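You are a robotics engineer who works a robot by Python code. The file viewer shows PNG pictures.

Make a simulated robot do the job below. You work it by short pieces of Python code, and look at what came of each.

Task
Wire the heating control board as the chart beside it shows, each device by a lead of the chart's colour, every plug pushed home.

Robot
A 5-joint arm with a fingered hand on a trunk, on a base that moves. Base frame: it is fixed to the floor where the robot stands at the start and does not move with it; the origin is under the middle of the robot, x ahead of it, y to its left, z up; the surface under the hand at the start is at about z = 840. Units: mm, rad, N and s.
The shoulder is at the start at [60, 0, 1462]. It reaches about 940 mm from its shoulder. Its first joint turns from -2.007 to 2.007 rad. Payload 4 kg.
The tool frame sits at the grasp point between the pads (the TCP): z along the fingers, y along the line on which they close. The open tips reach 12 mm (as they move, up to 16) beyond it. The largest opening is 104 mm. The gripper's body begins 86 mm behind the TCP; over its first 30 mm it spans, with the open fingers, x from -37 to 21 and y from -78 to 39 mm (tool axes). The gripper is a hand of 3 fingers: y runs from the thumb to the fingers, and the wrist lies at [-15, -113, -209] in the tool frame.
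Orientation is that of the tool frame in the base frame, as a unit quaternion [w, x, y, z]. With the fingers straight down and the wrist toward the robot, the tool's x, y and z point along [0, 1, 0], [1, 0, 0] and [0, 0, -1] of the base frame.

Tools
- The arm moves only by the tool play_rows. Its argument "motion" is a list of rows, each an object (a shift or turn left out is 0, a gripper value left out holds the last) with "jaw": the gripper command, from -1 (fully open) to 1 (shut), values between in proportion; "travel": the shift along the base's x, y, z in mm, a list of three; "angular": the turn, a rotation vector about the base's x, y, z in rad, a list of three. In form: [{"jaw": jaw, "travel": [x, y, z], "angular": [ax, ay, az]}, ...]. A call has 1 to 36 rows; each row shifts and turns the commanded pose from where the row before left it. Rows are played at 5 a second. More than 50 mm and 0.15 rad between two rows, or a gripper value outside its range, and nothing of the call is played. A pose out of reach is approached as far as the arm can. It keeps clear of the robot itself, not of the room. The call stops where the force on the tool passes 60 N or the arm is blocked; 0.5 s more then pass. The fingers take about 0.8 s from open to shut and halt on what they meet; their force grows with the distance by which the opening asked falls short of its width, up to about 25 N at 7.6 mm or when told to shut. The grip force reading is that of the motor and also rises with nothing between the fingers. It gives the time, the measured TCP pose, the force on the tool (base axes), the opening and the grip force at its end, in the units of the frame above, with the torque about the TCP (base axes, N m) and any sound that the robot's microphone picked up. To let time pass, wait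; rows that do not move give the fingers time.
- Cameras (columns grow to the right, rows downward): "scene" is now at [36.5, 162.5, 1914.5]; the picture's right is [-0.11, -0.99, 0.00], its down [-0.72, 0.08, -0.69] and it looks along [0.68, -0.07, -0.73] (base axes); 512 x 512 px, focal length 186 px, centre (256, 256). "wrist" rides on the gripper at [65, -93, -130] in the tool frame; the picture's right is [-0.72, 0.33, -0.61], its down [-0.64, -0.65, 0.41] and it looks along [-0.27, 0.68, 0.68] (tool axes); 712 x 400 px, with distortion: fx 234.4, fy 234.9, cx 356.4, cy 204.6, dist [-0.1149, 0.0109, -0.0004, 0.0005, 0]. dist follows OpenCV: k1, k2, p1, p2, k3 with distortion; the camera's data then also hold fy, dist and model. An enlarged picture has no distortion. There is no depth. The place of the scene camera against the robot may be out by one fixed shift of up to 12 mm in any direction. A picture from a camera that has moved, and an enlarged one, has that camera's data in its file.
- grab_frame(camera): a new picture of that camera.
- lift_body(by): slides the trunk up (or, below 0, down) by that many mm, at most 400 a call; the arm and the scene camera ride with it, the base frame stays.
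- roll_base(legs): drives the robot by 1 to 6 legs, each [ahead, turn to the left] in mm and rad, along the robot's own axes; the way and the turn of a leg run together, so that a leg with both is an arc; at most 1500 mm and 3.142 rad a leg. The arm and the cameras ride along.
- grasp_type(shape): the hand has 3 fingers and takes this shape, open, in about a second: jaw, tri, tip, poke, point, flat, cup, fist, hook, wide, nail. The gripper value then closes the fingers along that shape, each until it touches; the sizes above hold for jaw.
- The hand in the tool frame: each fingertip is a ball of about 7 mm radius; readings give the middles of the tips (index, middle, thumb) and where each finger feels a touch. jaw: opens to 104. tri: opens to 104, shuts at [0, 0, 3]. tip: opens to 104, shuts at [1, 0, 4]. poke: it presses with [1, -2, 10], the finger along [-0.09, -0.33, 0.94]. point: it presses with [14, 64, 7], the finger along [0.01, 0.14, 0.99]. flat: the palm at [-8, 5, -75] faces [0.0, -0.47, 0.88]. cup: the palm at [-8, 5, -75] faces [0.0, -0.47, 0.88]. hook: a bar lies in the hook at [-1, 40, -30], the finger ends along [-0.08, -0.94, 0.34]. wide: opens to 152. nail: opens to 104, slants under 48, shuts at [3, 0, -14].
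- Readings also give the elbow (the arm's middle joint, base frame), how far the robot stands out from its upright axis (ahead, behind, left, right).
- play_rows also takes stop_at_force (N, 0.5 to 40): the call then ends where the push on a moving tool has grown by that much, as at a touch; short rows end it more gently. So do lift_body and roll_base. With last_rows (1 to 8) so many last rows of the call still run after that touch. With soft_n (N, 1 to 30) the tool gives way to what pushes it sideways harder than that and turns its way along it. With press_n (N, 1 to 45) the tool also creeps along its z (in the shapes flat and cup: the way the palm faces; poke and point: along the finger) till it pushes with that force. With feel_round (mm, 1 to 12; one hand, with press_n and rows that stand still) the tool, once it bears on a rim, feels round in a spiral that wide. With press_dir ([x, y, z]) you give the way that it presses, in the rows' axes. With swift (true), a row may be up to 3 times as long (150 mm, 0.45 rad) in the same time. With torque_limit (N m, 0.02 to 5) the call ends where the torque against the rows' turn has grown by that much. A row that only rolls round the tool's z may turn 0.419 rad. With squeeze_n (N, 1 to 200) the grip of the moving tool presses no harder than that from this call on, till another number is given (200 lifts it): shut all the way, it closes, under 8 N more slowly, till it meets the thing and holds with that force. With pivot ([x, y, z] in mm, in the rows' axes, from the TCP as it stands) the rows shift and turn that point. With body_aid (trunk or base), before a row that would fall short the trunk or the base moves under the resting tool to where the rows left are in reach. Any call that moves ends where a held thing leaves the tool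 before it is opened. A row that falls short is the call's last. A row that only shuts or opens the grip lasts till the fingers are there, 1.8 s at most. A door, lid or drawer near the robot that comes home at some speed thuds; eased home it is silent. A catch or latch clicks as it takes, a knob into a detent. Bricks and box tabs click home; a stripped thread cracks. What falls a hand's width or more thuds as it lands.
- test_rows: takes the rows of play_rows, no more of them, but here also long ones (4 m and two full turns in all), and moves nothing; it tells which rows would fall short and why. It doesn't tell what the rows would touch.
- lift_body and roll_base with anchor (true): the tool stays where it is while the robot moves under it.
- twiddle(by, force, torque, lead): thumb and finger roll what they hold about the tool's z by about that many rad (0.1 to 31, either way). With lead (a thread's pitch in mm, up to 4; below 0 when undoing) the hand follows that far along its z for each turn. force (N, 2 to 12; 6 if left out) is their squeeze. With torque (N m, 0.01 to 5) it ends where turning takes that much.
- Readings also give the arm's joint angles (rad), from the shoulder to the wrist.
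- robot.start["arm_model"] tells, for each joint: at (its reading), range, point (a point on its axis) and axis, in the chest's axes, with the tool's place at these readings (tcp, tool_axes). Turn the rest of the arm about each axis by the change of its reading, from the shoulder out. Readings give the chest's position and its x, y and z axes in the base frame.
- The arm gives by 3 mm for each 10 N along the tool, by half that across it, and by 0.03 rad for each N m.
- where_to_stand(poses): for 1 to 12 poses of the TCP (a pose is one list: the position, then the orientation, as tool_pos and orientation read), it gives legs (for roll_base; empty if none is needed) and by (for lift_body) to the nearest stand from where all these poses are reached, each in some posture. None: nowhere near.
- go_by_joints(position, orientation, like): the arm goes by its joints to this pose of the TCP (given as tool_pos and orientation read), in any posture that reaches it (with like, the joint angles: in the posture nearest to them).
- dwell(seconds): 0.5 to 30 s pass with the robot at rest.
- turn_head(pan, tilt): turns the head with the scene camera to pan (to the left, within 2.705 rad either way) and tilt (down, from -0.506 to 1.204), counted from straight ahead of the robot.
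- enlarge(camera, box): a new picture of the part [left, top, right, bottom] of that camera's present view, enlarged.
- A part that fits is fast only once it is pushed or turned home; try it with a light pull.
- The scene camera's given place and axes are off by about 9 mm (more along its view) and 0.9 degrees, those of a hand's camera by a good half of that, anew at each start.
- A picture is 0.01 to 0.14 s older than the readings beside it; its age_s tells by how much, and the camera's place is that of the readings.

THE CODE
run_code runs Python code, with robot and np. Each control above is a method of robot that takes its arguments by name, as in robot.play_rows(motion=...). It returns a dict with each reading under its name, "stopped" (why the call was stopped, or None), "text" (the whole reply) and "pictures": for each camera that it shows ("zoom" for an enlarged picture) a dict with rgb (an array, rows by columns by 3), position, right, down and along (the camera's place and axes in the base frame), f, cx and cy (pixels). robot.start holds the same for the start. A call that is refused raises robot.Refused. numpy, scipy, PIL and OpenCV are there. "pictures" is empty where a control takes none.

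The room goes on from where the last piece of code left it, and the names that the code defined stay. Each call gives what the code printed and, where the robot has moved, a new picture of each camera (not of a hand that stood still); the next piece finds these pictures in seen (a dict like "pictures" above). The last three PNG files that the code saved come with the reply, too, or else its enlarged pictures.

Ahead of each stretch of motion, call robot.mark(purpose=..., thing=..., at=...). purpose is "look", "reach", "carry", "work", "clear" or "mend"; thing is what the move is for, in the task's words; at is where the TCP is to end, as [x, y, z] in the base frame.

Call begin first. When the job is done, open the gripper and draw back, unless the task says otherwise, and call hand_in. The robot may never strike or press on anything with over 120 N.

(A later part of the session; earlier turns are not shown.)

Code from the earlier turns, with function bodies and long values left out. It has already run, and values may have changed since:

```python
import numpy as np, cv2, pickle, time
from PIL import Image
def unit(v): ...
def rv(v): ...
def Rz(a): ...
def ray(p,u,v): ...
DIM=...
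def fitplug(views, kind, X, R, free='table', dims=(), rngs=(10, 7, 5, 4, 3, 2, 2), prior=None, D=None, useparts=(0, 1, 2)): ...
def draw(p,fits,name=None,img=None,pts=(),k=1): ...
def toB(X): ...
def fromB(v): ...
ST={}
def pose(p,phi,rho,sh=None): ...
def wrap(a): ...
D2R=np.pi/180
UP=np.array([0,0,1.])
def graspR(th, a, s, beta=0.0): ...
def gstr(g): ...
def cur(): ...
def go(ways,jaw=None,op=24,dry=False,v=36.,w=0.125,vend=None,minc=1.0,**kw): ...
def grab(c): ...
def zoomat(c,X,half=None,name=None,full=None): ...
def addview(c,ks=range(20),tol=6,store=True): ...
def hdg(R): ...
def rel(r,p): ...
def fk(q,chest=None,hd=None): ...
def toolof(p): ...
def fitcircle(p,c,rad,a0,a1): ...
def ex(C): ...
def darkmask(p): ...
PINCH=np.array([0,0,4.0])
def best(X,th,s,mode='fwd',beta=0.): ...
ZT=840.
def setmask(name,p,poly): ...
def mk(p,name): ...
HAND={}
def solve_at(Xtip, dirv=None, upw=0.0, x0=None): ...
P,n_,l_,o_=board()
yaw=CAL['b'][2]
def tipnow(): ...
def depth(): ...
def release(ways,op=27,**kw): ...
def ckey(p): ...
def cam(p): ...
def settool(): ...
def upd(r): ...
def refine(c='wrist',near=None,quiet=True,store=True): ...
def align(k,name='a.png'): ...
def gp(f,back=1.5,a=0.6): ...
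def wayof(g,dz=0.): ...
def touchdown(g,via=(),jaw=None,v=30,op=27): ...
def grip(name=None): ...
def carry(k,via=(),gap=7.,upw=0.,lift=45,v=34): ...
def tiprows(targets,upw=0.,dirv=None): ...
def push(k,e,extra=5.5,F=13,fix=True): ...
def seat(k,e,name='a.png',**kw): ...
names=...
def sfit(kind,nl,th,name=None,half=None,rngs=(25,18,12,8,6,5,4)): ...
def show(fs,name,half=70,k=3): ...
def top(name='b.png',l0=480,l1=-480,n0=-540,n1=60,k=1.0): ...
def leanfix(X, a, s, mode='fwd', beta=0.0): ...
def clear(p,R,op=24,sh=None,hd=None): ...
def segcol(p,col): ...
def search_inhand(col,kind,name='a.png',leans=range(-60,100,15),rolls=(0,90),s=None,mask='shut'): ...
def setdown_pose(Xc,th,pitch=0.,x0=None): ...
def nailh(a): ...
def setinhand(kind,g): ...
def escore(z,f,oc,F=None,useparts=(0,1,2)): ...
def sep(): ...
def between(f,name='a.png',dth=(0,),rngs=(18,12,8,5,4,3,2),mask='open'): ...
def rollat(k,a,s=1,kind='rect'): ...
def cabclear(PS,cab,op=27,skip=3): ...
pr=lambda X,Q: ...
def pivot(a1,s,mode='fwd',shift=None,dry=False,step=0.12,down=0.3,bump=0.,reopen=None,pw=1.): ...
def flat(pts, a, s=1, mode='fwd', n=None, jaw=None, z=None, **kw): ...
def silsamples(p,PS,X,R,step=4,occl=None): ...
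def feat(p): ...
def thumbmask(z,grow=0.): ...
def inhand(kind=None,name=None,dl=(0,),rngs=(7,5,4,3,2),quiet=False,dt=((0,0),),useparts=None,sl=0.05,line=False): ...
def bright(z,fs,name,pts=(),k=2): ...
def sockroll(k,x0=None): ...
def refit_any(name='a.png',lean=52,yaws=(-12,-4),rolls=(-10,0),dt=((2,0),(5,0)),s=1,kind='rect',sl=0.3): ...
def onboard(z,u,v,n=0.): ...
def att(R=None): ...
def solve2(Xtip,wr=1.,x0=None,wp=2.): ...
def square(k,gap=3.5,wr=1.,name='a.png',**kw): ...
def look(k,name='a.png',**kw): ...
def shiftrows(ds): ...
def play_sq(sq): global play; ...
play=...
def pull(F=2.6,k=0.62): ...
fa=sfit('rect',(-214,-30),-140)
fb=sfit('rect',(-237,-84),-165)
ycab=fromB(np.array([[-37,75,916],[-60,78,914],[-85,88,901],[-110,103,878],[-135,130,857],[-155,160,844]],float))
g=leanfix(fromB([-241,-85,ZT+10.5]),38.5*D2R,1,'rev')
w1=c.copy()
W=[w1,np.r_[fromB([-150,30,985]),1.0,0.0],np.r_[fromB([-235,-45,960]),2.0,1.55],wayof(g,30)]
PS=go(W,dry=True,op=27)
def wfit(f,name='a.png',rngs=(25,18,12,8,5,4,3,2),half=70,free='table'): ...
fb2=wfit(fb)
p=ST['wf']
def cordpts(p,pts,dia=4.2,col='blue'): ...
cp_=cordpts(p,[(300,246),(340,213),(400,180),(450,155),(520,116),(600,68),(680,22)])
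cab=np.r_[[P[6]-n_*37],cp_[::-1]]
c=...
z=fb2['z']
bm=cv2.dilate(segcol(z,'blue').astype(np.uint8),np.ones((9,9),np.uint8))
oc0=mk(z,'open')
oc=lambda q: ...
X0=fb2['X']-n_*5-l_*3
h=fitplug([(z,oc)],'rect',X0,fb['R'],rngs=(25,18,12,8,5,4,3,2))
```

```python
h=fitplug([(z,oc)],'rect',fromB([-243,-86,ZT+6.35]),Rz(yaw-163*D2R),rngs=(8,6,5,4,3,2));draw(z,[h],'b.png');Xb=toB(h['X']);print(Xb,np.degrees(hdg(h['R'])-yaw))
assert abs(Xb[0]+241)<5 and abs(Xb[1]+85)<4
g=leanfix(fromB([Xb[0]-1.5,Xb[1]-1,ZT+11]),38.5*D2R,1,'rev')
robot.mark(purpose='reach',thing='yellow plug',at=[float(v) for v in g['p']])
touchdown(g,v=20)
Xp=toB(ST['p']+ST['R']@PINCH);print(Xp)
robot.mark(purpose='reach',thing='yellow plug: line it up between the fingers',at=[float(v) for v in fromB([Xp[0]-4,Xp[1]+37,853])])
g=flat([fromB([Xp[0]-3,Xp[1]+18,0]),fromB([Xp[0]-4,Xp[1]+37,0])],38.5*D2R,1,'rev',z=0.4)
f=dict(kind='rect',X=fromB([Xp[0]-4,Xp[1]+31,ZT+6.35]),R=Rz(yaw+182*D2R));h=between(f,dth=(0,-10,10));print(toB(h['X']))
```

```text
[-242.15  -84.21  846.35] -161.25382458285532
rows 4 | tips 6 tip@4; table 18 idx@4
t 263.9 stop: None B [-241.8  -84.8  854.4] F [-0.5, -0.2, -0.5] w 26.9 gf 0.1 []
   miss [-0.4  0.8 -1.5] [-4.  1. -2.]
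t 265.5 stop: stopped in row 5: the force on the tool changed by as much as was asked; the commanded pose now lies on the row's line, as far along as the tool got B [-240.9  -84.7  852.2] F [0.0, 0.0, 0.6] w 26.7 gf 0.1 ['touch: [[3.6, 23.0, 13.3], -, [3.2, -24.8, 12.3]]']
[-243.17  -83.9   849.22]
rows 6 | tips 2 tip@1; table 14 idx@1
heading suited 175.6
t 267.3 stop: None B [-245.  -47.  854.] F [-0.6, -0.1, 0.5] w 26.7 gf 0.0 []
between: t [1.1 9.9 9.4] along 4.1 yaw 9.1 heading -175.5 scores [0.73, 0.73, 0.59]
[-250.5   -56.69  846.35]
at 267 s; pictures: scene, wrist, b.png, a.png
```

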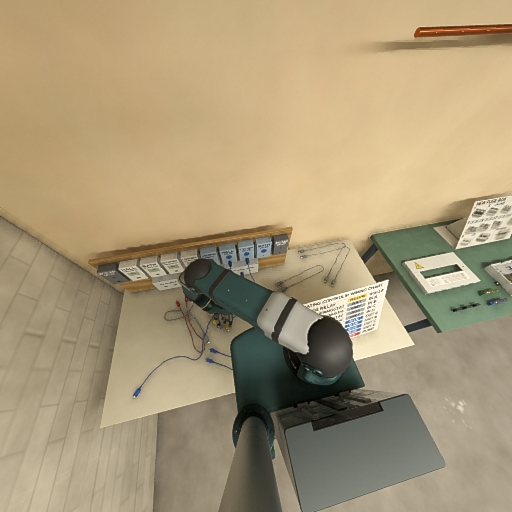

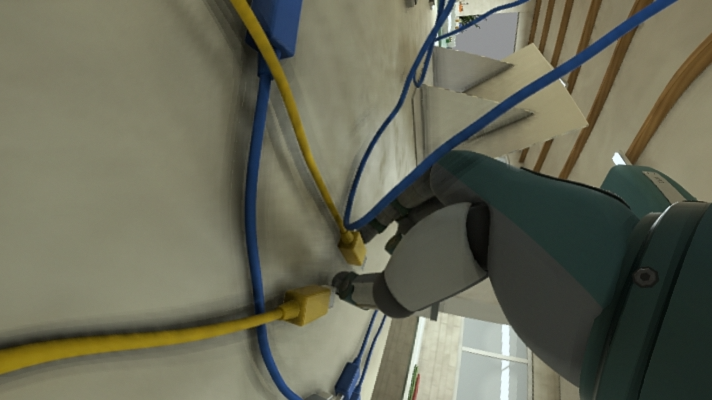

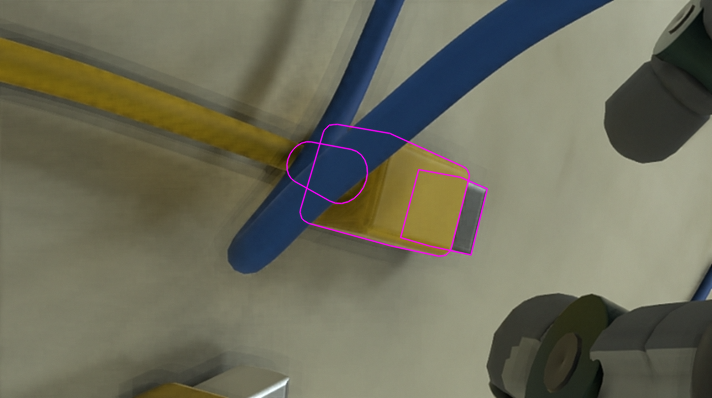

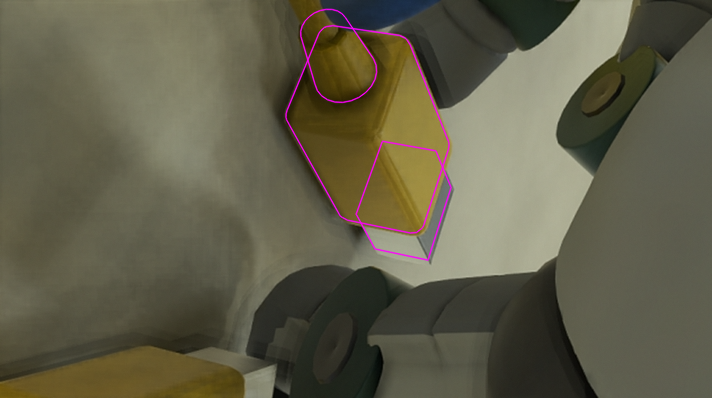

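```python
open('lib24.py','w').write('''
def nailh(a): return 9.0
def against(h,who=0,name='a.png',dths=(0,),dist=14.4,rngs=(8,5,4,3,2,2),quiet=False):
    # fit a plug on the table that leans on a fingertip (who: 0 index, 2 thumb; None: depth by its size)
    z=zoomat('wrist',ST['p']+ST['R']@[0,0,8],half=60,full=ST['wf']);oc=mk(z,'open');cp=cam(z)[0];ft=np.array(ST['r']['fingertips']);FT=ST['p']+ft@ST['R'].T;out=[];F=feat(z)
    for d in dths:
        R0_=Rz(d*D2R)@h['R'];X0=h['X'].copy();dv=unit(cp-X0);pr=lambda X,Q:np.r_[Q[2,1]/0.01,Q[2,0]/0.02]
        if who is not None:
            sg=np.sign((ST['R'][:,1]@R0_[:,1]))*(1 if who==0 else -1);X0=X0+dv*(((FT[who]-X0)@R0_[:,1]-sg*dist)/(dv@R0_[:,1]))
            pr=lambda X,Q:np.r_[Q[2,1]/0.01,Q[2,0]/0.02,((FT[who]-X)@Q[:,1]-sg*dist)/0.05]
        f=fitplug([(z,oc)],h['kind'],X0,R0_,free='all',rngs=rngs,prior=pr);f['sc']=escore(z,f,oc,F);out.append(f)
    f=max(out,key=lambda f:f['sc']);t=ST['R'].T@(f['X']-ST['p']);M=ST['R'].T@f['R'];HAND.update(kind=h['kind'],t=t*[1,0,1],M=M);pc=M.T@(PINCH-t)
    if not quiet: print('plug',np.round(toB(f['X']),1),'heading %.1f'%np.degrees(wrap(hdg(f['R'])-yaw)),'yaw in hand %.1f'%np.degrees(np.arcsin(M[1,0])),'pinch at',np.round(pc,1),'fingers',np.round((FT[[0,2]]-f['X'])@f['R'],1).tolist(),[round(o['sc'],2) for o in out])
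    if name: bright(z,[f],name)
    return f
''');exec(open('lib24.py').read())
h1=against(h,None,name=None);h2=against(h,0,dths=(0,-4,4))
```

```text
plug [-247.9  -55.   847.8] heading -175.3 yaw in hand 9.3 pinch at [-1.3 -7.9  3.5] fingers [[2.6, 12.9, 3.2], [-5.0, -28.4, 4.1]] [0.87]
plug [-247.8  -54.9  847.9] heading -175.3 yaw in hand 9.3 pinch at [-1.3 -7.9  3.4] fingers [[2.7, 13.0, 3.2], [-5.0, -28.3, 4.0]] [0.87, 0.87, 0.86]
at 267 s; pictures: a.png
```

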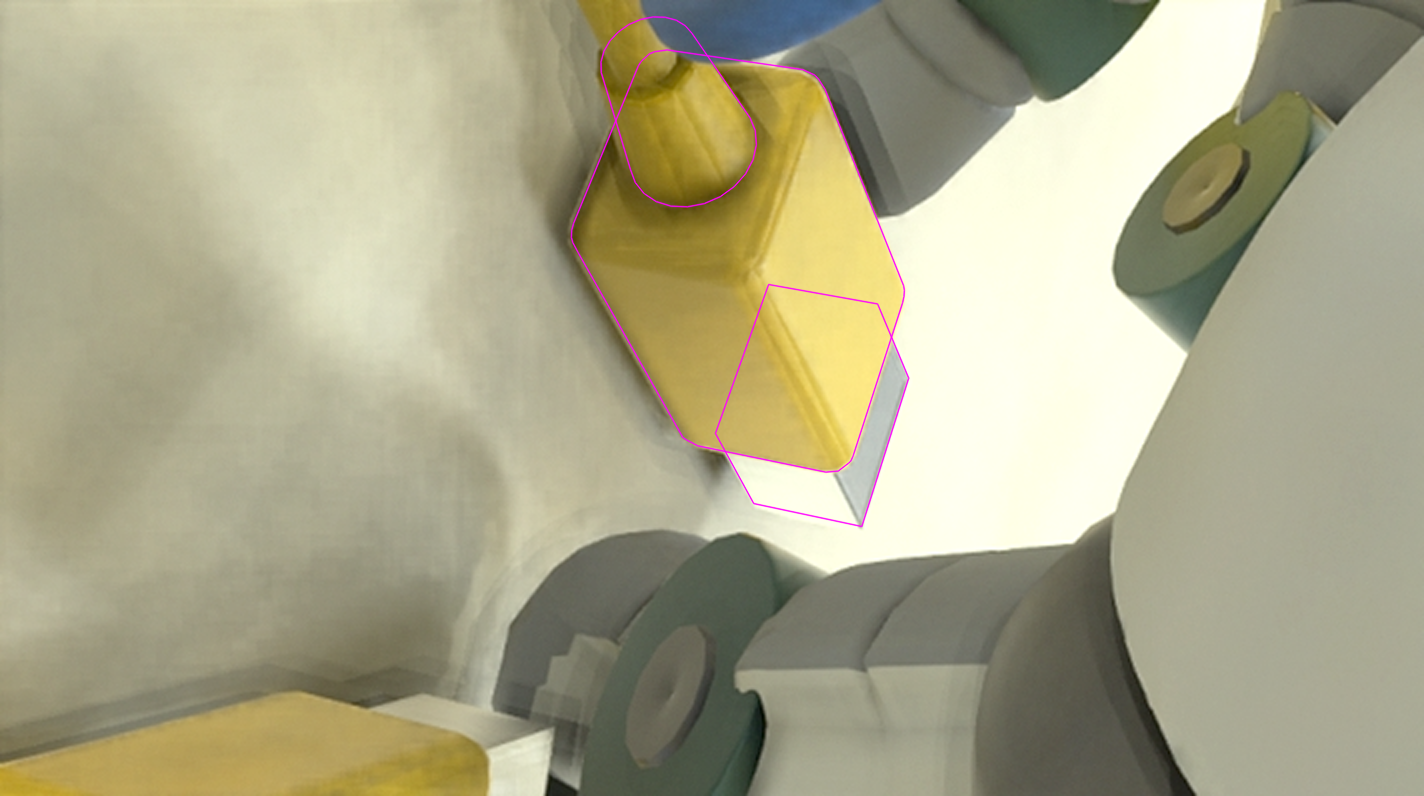

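```python
Xp=toB(ST['p']+ST['R']@PINCH)
g=flat([fromB([Xp[0]+3,Xp[1]+0.5,0]),fromB([Xp[0]+3,Xp[1]+7,0])],38.5*D2R,1,'rev',z=-1.3,n=2)
r=play([{'jaw':1.0}],squeeze_n=200);print(r['fingertips'])
setinhand('rect',g);inhand(name='a.png',dt=((0,0),(3,0),(-3,0)),useparts=(0,1,2),sl=0.3)
for k in (10,0):
    gg=best(P[k]-n_*16,yaw,1);print(names[k],sockroll(k,np.r_[gg['p'],gg['phi'],gg['rho']]))
```

```text
rows 2 | tips 2 tip@2; table 15 idx@2
heading suited 176.1
t 268.2 stop: None B [-241.7  -39.2  852.4] F [0.9, -0.5, 2.4] w 28.1 gf 0.0 ['touch: [[2.5, 20.6, 11.1], -, [3.7, -25.6, 11.7]]']
t 269.6 stop: None B [-241.7  -39.   852.4] F [0.0, 1.3, 1.2] w 12.5 gf 11.1 ['mean force: [0.09, -0.11, 1.0]', 'touch: [[0.8, 8.3, 3.8], -, [-0.4, -6.7, 1.9]]']
[[1.5, 12.2, 4.4], [-9.2, -4.2, -50.1], [0.0, -12.9, 2.5]]
inhand t [ 1.5 -0.7  6.1] pinch at [-1.1  2.6] lean 41.0 yaw -0.5 roll 12.7 off line -0.2 7.2 sep 25.2 scores [0.32, 0.32, 0.23]
BOILER (-6.8, array([ 0.57, -0.89]), 'wc 20 tip')
BOILER RELAY (18.2, array([ 0.21, -0.62]), 'dev 20 tip')
at 270 s; pictures: scene, wrist, a.png
```

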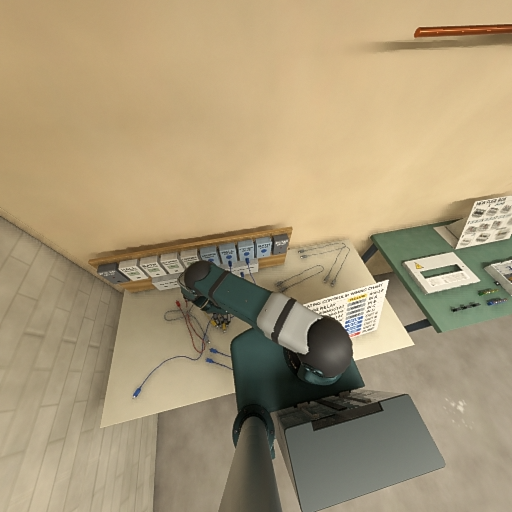

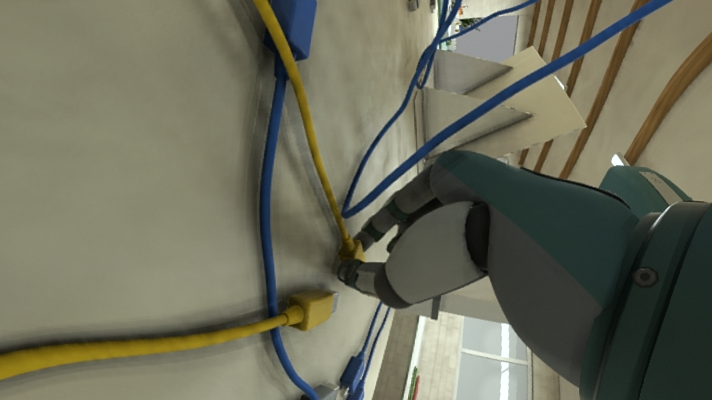

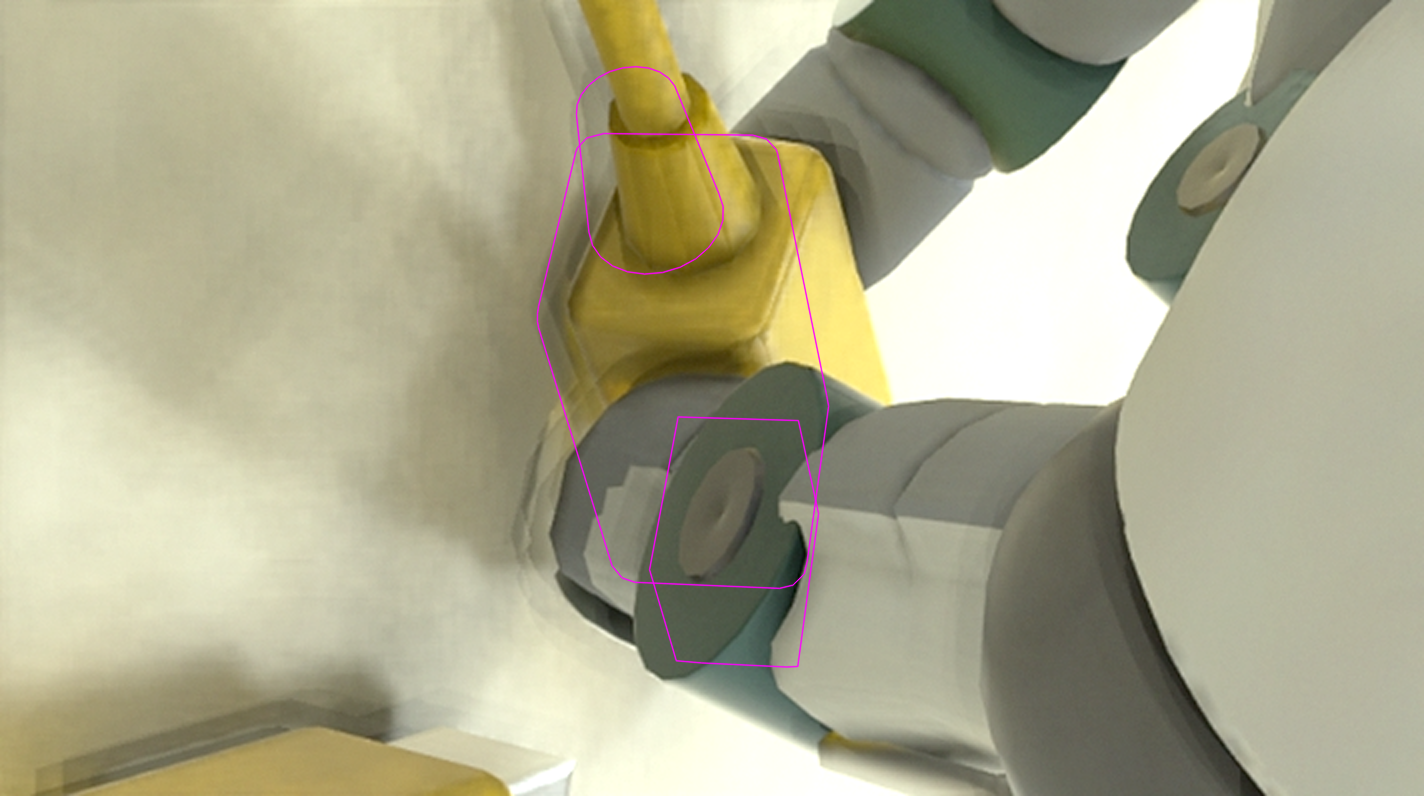

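```python
def setinhand(kind,g):
    M=g['R'].T@Rz(g['th']);HAND.update(kind=kind,M=M,t=PINCH+M@np.array([1.0,0,-1.5]))
DT=((0,0),(3,0),(-3,0),(0,1.5),(0,-1.5))
setinhand('rect',g);inhand(name='a.png',dt=DT,sl=0.3)
gg=best(P[10]-n_*16,yaw,1);x0=np.r_[gg['p'],gg['phi'],gg['rho']];print(sockroll(10,x0))
x,R=solve2(P[10]-n_*8,1.0,x0=x0);print(np.round(x,2),att(R));xm=x.copy();xm[:3]+=-n_*30+UP*12
c=cur()
W=[c+[0,0,45,0,0],np.r_[fromB([-225,20,975]),1.9,1.35],np.r_[fromB([-170,150,985]),1.05,-0.1],xm,x]
PS=go(W,dry=True,op=14);print(cabclear(PS,ycab,op=14),cabclear(PS,cab,op=14,skip=0))
for p_,R_ in PS[::4]:
    Q=R_@HAND['M'];print(np.round(toB(p_)),'hd %.0f pitch %.0f roll %.0f'%(np.degrees(wrap(hdg(Q)-yaw)),np.degrees(np.arcsin(Q[2,0])),np.degrees(np.arctan2(Q[2,1],Q[2,2]))))
```

```text
inhand t [-0.1 -0.1  3.6] pinch at [-0.7 -0.5] lean 39.4 yaw 2.4 roll 3.6 off line 2.5 -1.9 sep 25.2 scores [0.39, 0.39, 0.34, 0.9, 0.31]
(5.8, array([ 0.54, -0.81]), 'wc 20 tip')
[827.5  259.05 919.     0.61  -0.86] [ 2.3 -0.3  1.1]
rows 35 | wc 27 tip@35; tips 18 tip@1
(np.float64(71.3), 'cam', 3) (np.float64(5.7), 'idx', 0)
[-242.  -40.  853.] hd 178 pitch -1 roll -4
[-238.  -28.  937.] hd -175 pitch -0 roll -14
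[-231.   -0.  966.] hd -156 pitch -6 roll -34
[-222.   30.  977.] hd -135 pitch -18 roll -46
[-210.   64.  981.] hd -111 pitch -31 roll -47
[-196.  101.  984.] hd -79 pitch -41 roll -36
[-177.  139.  985.] hd -41 pitch -39 roll -16
[-146.  178.  976.] hd -12 pitch -25 roll -2
[-87. 219. 942.] hd 4 pitch -3 roll 1
at 270 s; pictures: a.png
```

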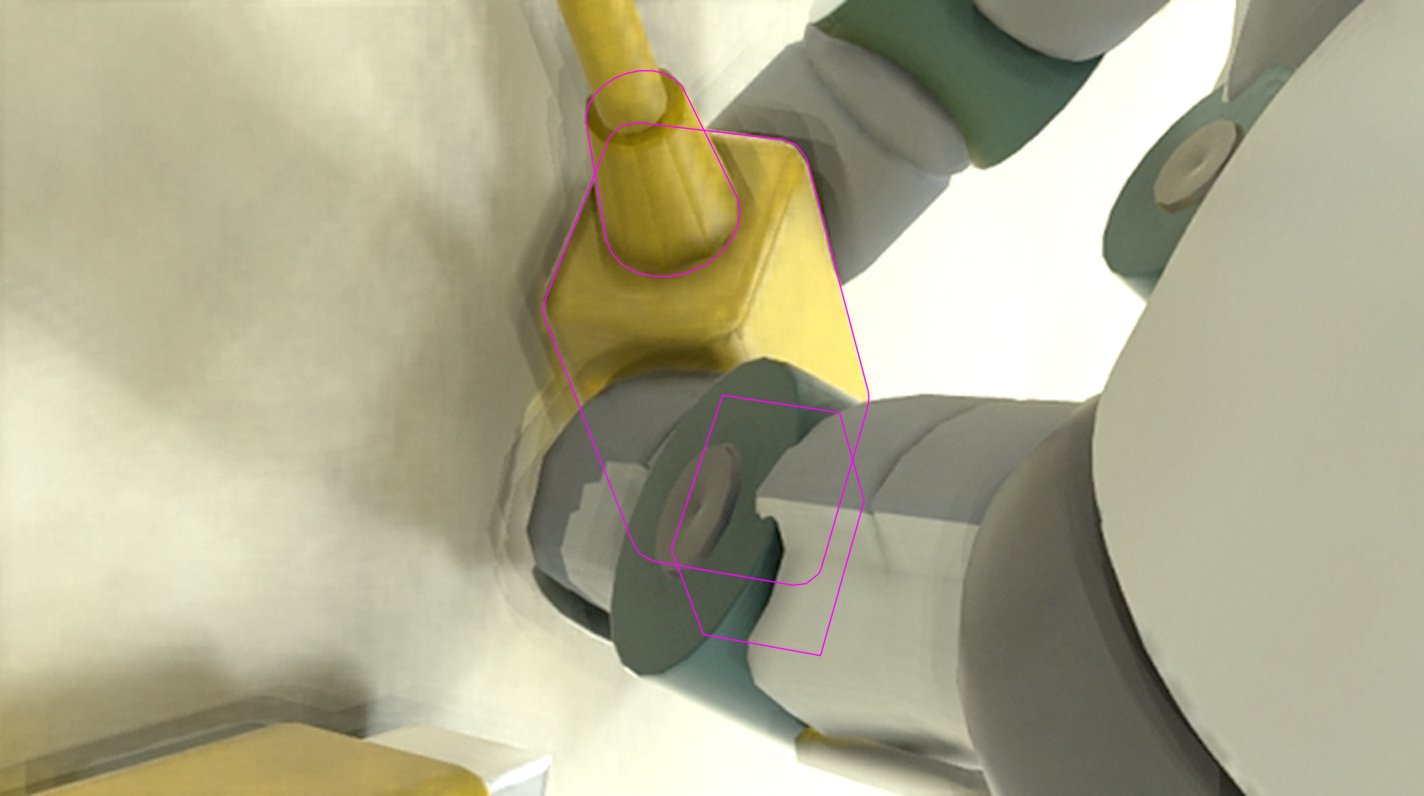

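```python
def story(PS,step=4):
    for p_,R_ in PS[::step]:
        Q=R_@HAND['M'];print(np.round(toB(p_)),'hd %.0f pitch %.0f roll %.0f'%(np.degrees(wrap(hdg(Q)-yaw)),np.degrees(np.arcsin(Q[2,0])),np.degrees(np.arctan2(Q[2,1],Q[2,2]))))
W=[c+np.r_[UP*42+l_*8,0,0],np.r_[fromB([-232,10,965]),2.1,0.9],np.r_[fromB([-215,75,985]),1.55,-0.45],np.r_[fromB([-160,175,975]),0.95,-0.85],xm,x]
PS=go(W,dry=True,op=14);print(cabclear(PS,ycab,op=14),cabclear(PS,cab,op=14,skip=1));story(PS)
```

```text
rows 38 | wc 27 tip@38; tips 18 tip@1
(np.float64(58.9), 'cam', 3) (np.float64(12.9), 'idx', 1)
[-242.  -40.  853.] hd 178 pitch -1 roll -4
[-239.  -19.  927.] hd -172 pitch 4 roll -13
[-236.   -7.  949.] hd -150 pitch 6 roll -34
[-233.    6.  962.] hd -127 pitch 0 roll -50
[-229.   21.  972.] hd -103 pitch -11 roll -60
[-225.   38.  979.] hd -77 pitch -22 roll -62
[-220.   59.  984.] hd -47 pitch -31 roll -54
[-205.  101.  984.] hd -15 pitch -29 roll -35
[-162.  173.  975.] hd 7 pitch -14 roll -14
[-65. 223. 930.] hd 4 pitch -0 roll 1
at 270 s; pictures: none, as the robot has not moved
```

```python
robot.mark(purpose='carry',thing='yellow plug to BOILER',at=[float(v) for v in x[:3]])
go(W,op=14,w=0.135,v=38,vend=3);print(ST['r']['fingertips'])
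e=look(10,dt=DT,dl=(0,-8,8),sl=0.3);print(sockroll(10))
```

```text
rows 37 | wc 27 tip@37; tips 18 tip@1
t 278.1 stop: None B [-37.2 223.  915.9] F [0.6, 0.5, 0.4] w 11.8 gf 10.9 ['touch: [[0.2, 8.4, 4.3], -, [0.0, -6.8, 2.7]]']
   miss [-0.2 -1.2 -3. ] [-5.  2. -0.]
[[1.5, 12.2, 4.4], [-8.2, -2.0, -59.2], [-0.4, -12.4, 3.2]]
wrist refined by [11] [-0.2  1.2  0.7] [ 0.6 -1.   0.6] res 0.01
inhand t [-0.2  0.1  5.5] pinch at [-1.7  0.8] lean 39.1 yaw -0.7 roll 1.0 off line -2.4 -3.9 sep 24.7 scores [0.91, 0.89, 0.79, 0.24, 0.92, 0.91, 0.9, 0.57, 0.91, 0.53, 0.57, 0.52, 0.4, 0.3, 0.9]
tip-socket n,l,z [-6.44 -2.18 -3.47] | yaw,pitch,roll [-0.7 -0.4  3.5]
(1.8, array([ 0.63, -0.89]), 'wc 21 tip')
at 278 s; pictures: scene, wrist, a.png
```

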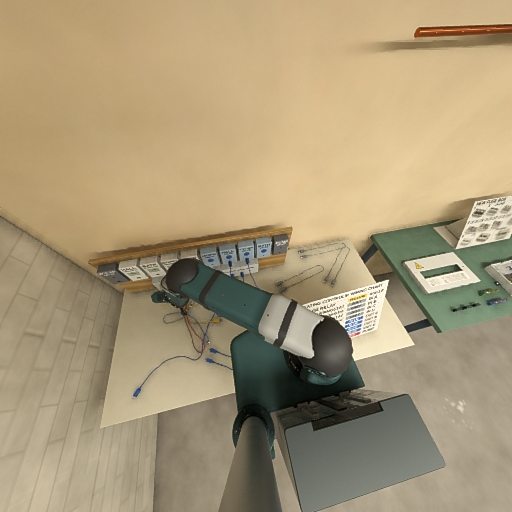

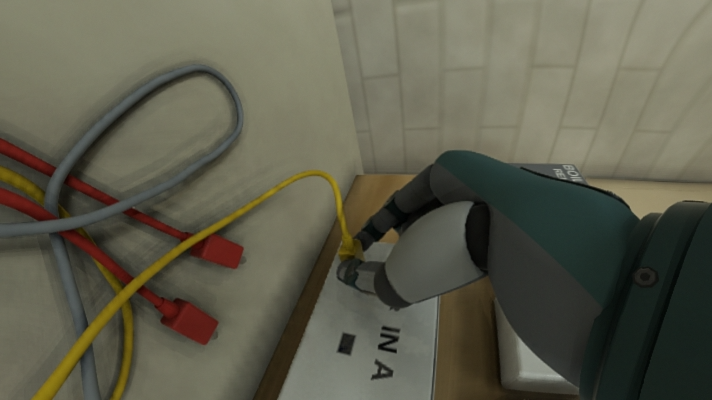

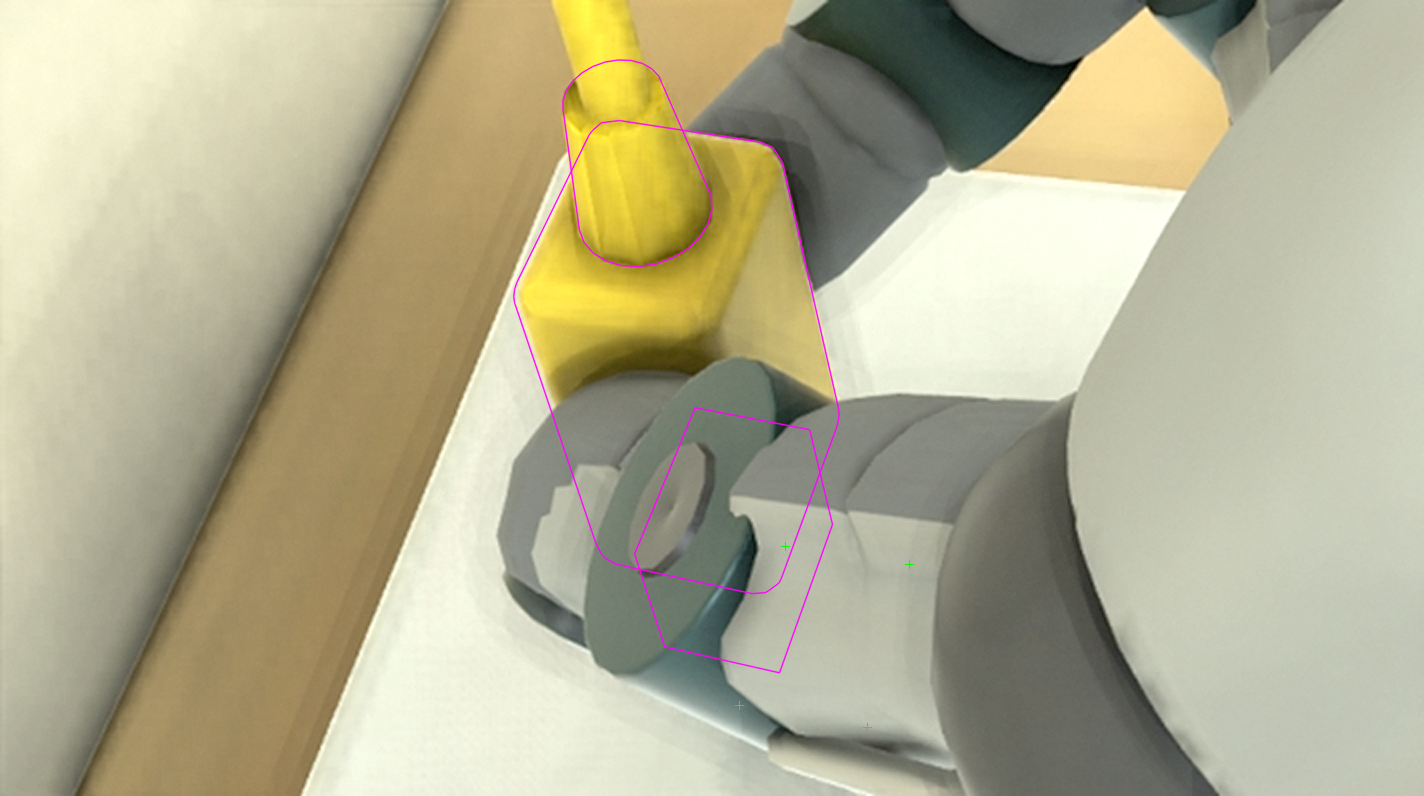

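```python
def feed(k,e,bl=-1.0,bz=0.,depth=9.,F=4.,**kw):
    lat=l_*(bl-e@l_)+UP*(bz-e[2]);g0=-(e@n_);ds=np.arange(max(g0-2.5,0.3),g0+depth+0.1,2.2)
    robot.mark(purpose='work',thing='push the plug home in '+names[k],at=[float(x) for x in P[k]-n_*16])
    pre=[lat*0.7+n_*ds[0]*0.5] if np.linalg.norm(lat)>2 else []
    return play(shiftrows(pre+[lat+n_*d for d in ds]),stop_at_force=F,**kw)
r=feed(10,e);e=look(10,dt=((0,0),(-1.5,0)),sl=0.3)
```

```text
t 280.0 stop: stopped in row 7: the force on the tool changed by as much as was asked; the commanded pose now lies on the row's line, as far along as the tool got B [-25.2 223.7 921.8] F [2.0, -2.0, 1.0] w 11.3 gf 17.8 ['touch: [[6.8, 7.2, 4.7], -, [3.4, -7.6, 2.7]]']
wrist refined by [11] [-0.2  0.2  0. ] [-0.2  0.4  0. ] res 0.01
inhand t [ 2.2 -0.4  5.8] pinch at [-3.6  0. ] lean 46.9 yaw -3.6 roll -22.3 off line -7.4 -31.8 sep 23.7 scores [0.31, 0.36]
tip-socket n,l,z [ 3.2  -3.33 -4.83] | yaw,pitch,roll [-3.8 -8.4 26.7]
at 280 s; pictures: scene, wrist, a.png
```

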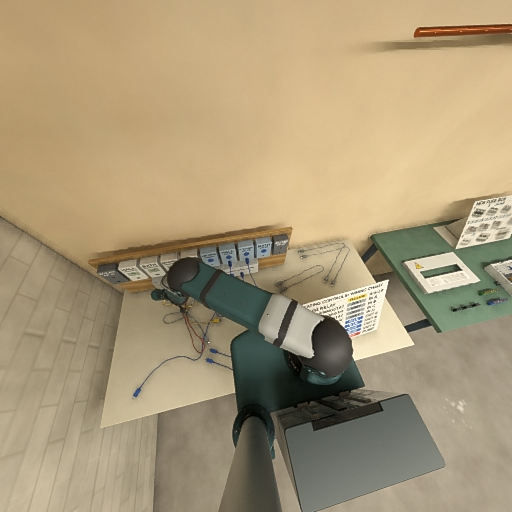

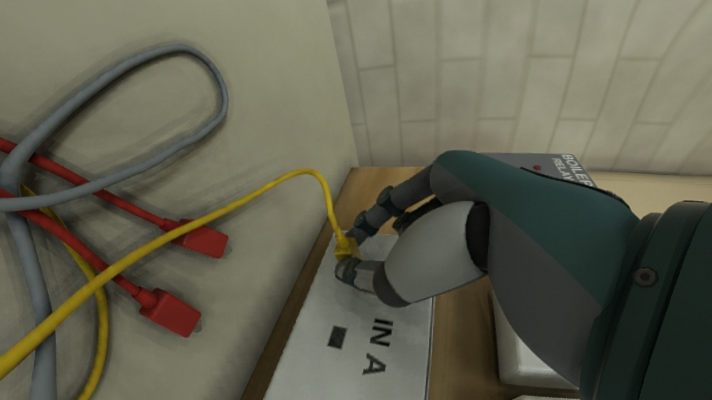

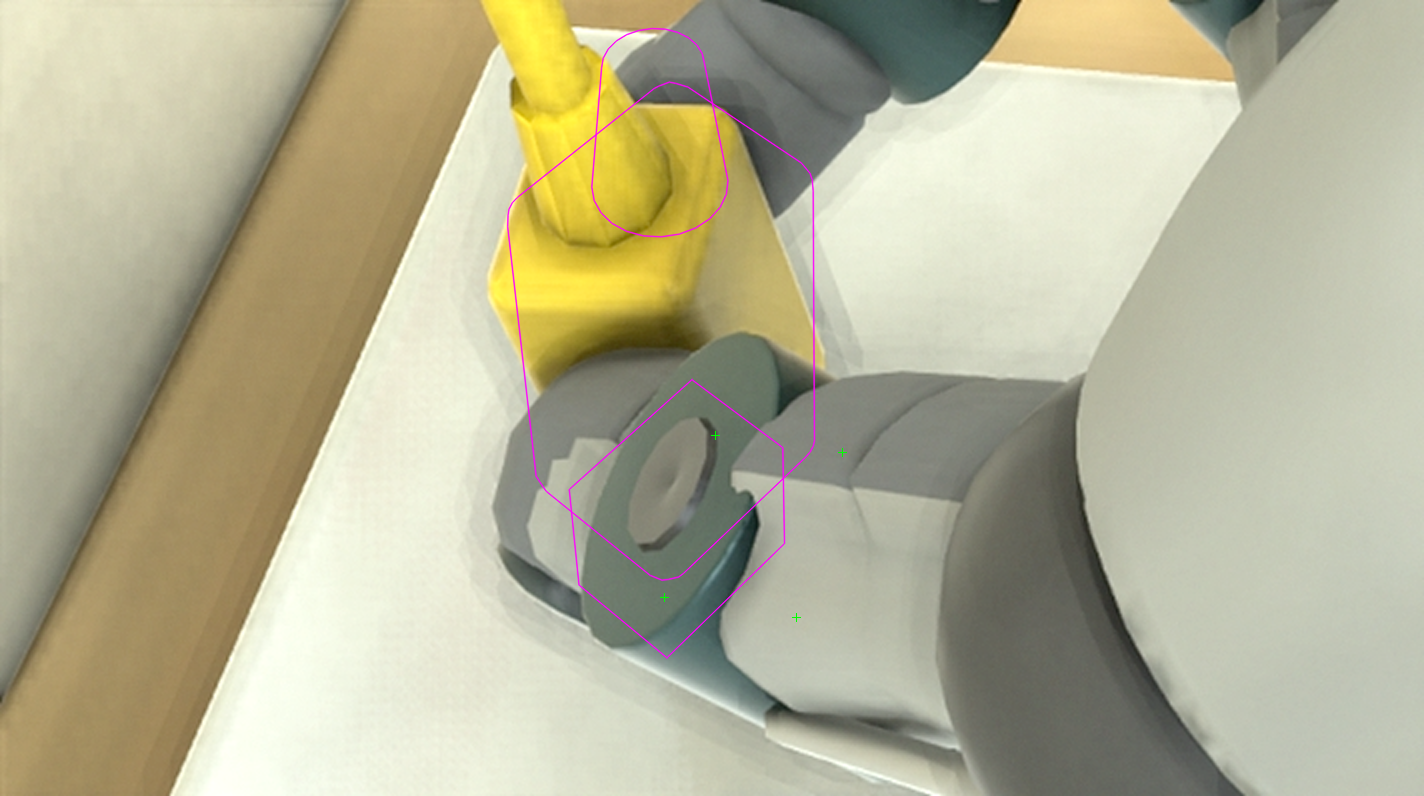

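```python
print(ST['r']['fingertips'])
def reinit(lean,pc=(-1.7,0.8),s=1):
    ft=np.array(ST['r']['fingertips']);tm=(ft[0]+ft[2])/2;M=graspR(0,lean*D2R,s).T;M=rv(np.cross(M[:,1],unit(ft[0]-ft[2])*s))@M;HAND.update(M=M,t=tm-M@[pc[0],0,pc[1]])
reinit(38);e=look(10,dt=DT,dl=(0,-6),sl=0.3)
```

```text
[[7.0, 11.2, 4.3], [-7.7, -2.9, -58.3], [2.4, -12.0, 2.2]]
wrist refined by [11] [-0.2  0.2  0. ] [-0.2  0.4  0. ] res 0.01
inhand t [ 2.5 -0.1  6. ] pinch at [-3.4  0.8] lean 36.8 yaw 3.6 roll 8.1 off line -2.4 -2.7 sep 23.7 scores [0.91, 0.91, 0.91, 0.91, 0.45, 0.91, 0.91, 0.53, 0.91, 0.38]
tip-socket n,l,z [ 3.4  -0.01 -0.07] | yaw,pitch,roll [ 2.5  2.2 -3.4]
at 280 s; pictures: a.png
```

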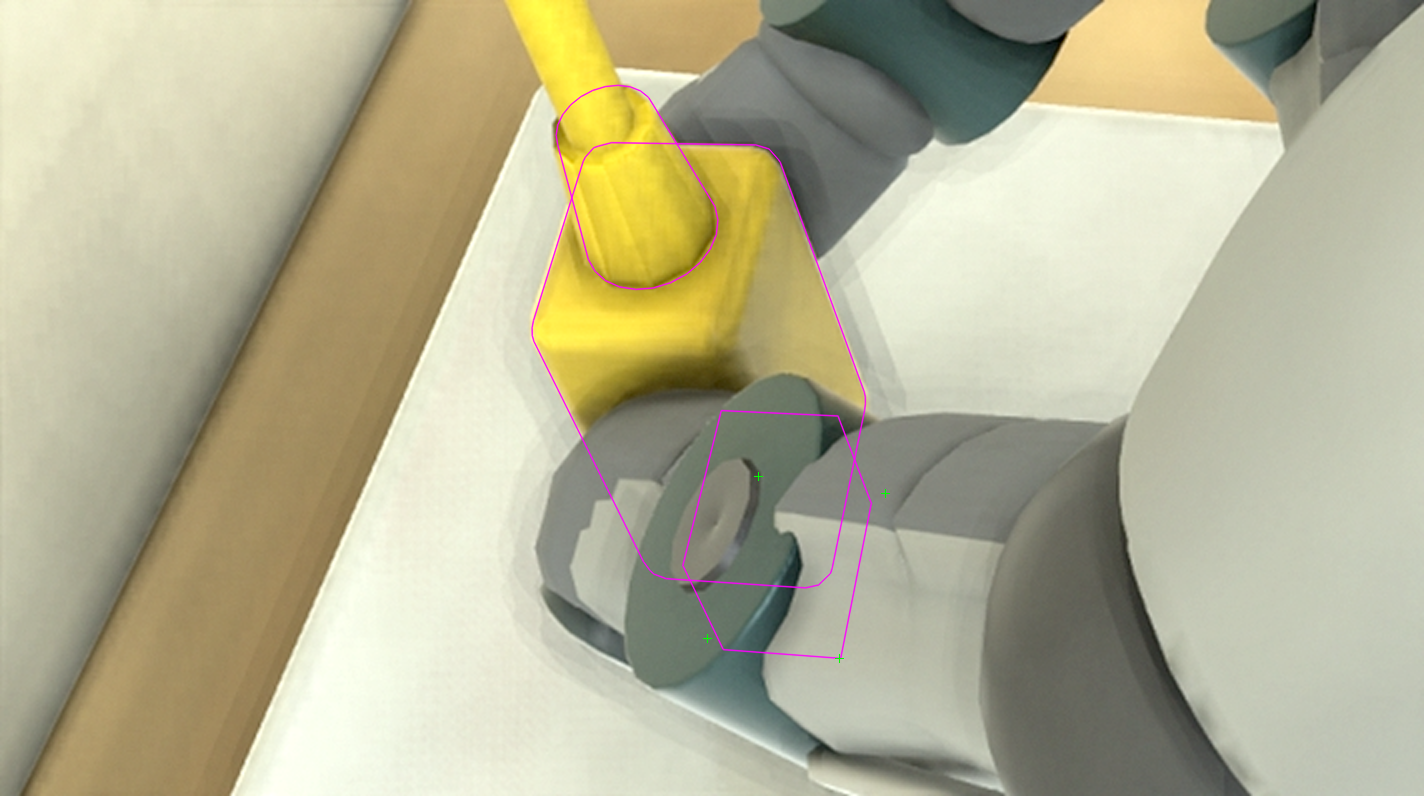

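```python
def home(k,F=17,extra=9.5,step=2.2,straight=True):
    e=tipnow()-P[k];a=att();Lt=DIM[HAND['kind']]['Lt'];L=np.linalg.norm(HAND['tip']-PINCH)*0.8;lat=(l_*np.sin(a[0]*D2R)+UP*np.sin(a[1]*D2R))*L*straight
    ds=np.arange(1.2,Lt-e@n_+extra+0.1,step)
    robot.mark(purpose='work',thing='push the plug home in '+names[k],at=[float(x) for x in P[k]-n_*16])
    return play(shiftrows([lat*min(1,0.6*(i+1))+n_*d for i,d in enumerate(ds)]),stop_at_force=F,squeeze_n=200)
r=home(10);print(r['fingertips'])
if 'snap' in r['text']: pull()
reinit(38,(-3,0.8));e=look(10,dt=DT,sl=0.3)
```

```text
t 282.2 stop: stopped in row 9: the force on the tool changed by as much as was asked; the commanded pose now lies on the row's line, as far along as the tool got B [-21.4 225.9 921. ] F [-6.9, -0.1, -0.3] w 10.5 gf 24.9 ['touch: [[0.7, 8.3, 2.9], -, [1.0, -7.2, 2.0]]']
[[1.6, 12.0, 4.1], [-7.7, -2.9, -58.3], [1.3, -10.4, 1.8]]
wrist refined by [11] [-0.6  0.6 -0.3] [-0.2  0.4 -0.1] res 0.01
inhand t [-0.2  0.7  5.9] pinch at [-3.1  1.4] lean 36.9 yaw -3.8 roll 4.0 off line -0.9 -1.1 sep 22.5 scores [0.87, 0.88, 0.89, 0.34, 0.89]
tip-socket n,l,z [ 9.56 -1.39  0.68] | yaw,pitch,roll [-5.1  1.3  0.4]
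at 282 s; pictures: scene, wrist, a.png
```

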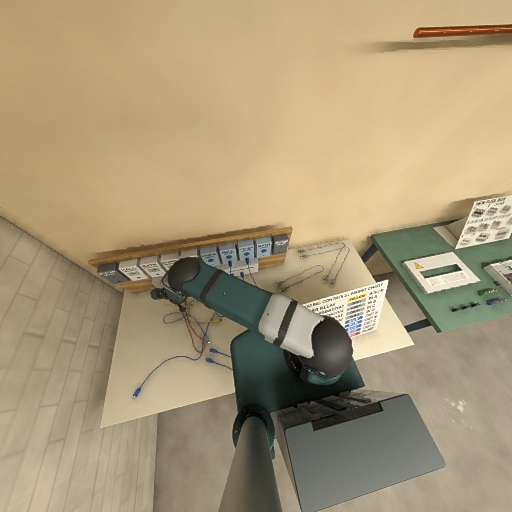

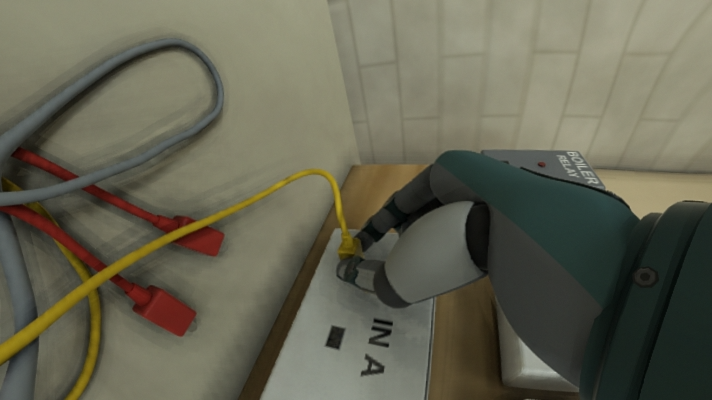

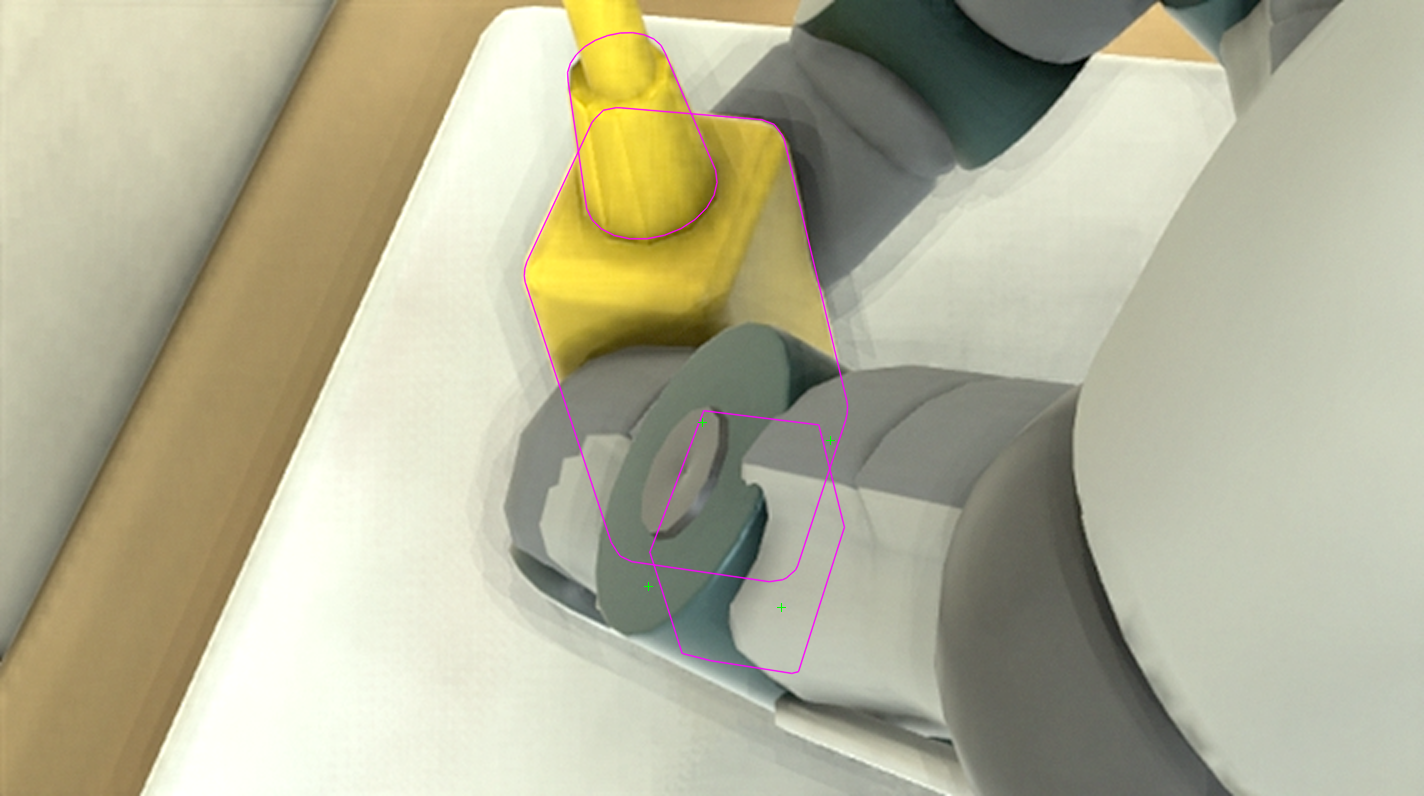

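```python
r=home(10,F=15,extra=7.5,step=1.5);print(r['fingertips'])
if 'snap' in r['text']: pull()
reinit(38,(-3,0.8));e=look(10,dt=DT,sl=0.3)
```

```text
t 283.9 stop: None B [-15.9 224.  921.4] F [-16.9, 3.9, -3.1] w 10.5 gf 24.9 ['touch: [[0.2, 7.8, 3.5], -, [1.5, -7.1, 2.1]]', 'heard: snap']
[[1.6, 12.0, 4.1], [-7.7, -2.9, -58.3], [2.8, -10.6, 1.9]]
t 284.8 stop: None B [-18.  223.  920.2] F [3.7, 3.0, -2.2] w 10.4 gf 24.8 ['mean force: [1.65, 4.05, -2.34]', 'touch: [[0.6, 8.2, 4.0], -, [0.3, -6.9, 2.8]]']
wrist refined by [0, 11] [-0.2  0.2  0. ] [ 0.2 -0.4  0.6] res 0.01
inhand t [-0.8  0.9  6.1] pinch at [-3.3  1.2] lean 39.6 yaw 0.4 roll 2.5 off line 1.0 -3.5 sep 22.6 scores [0.9, 0.9, 0.9, 0.9, 0.9]
tip-socket n,l,z [13.33 -0.84 -0.06] | yaw,pitch,roll [-1.1 -1.1  2.4]
at 285 s; pictures: scene, wrist, a.png
```

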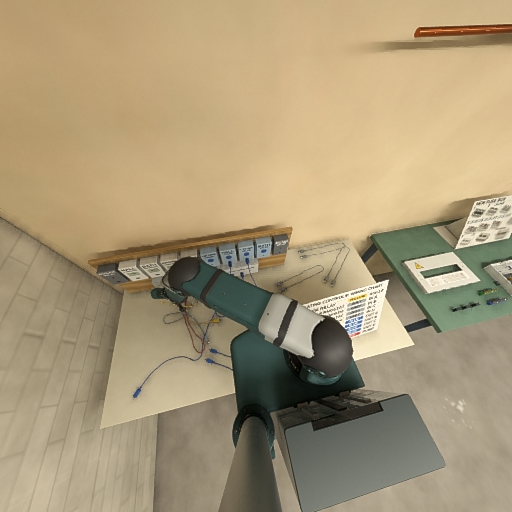

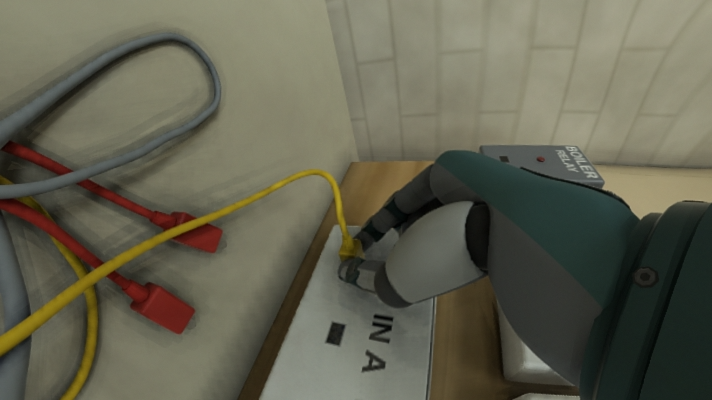

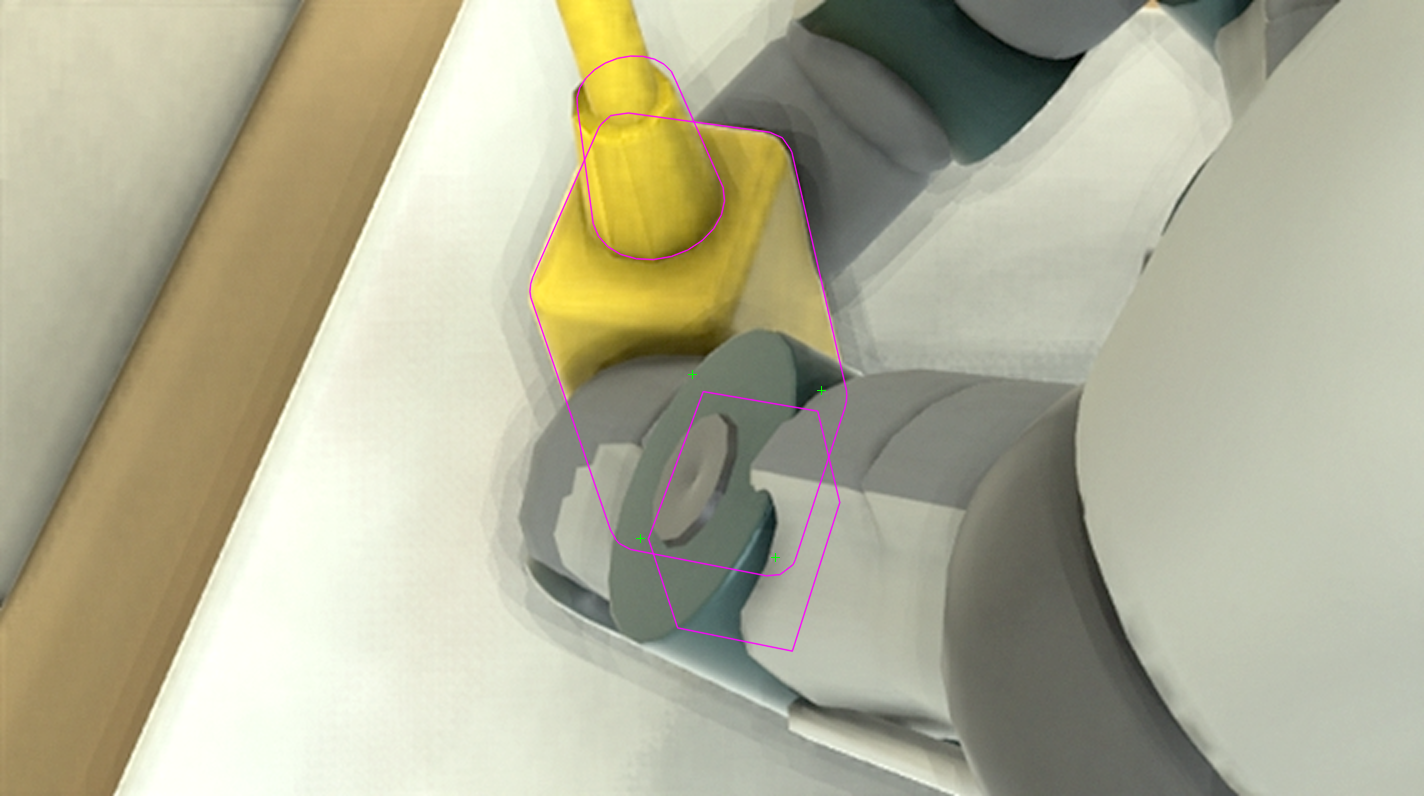

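```python
refine('scene');im=top('b.png',l0=480,l1=-300,n0=-540,n1=60,k=1.5)
Image.fromarray(draw(ST['wf'],[],k=2)).save('c.png')
```

```text
scene refined by [0, 1, 2, 5, 8, 9] [ 0.1 -0.3 -0.1] [0.4 0.1 0.3] res 0.08
at 285 s; pictures: b.png, c.png
```

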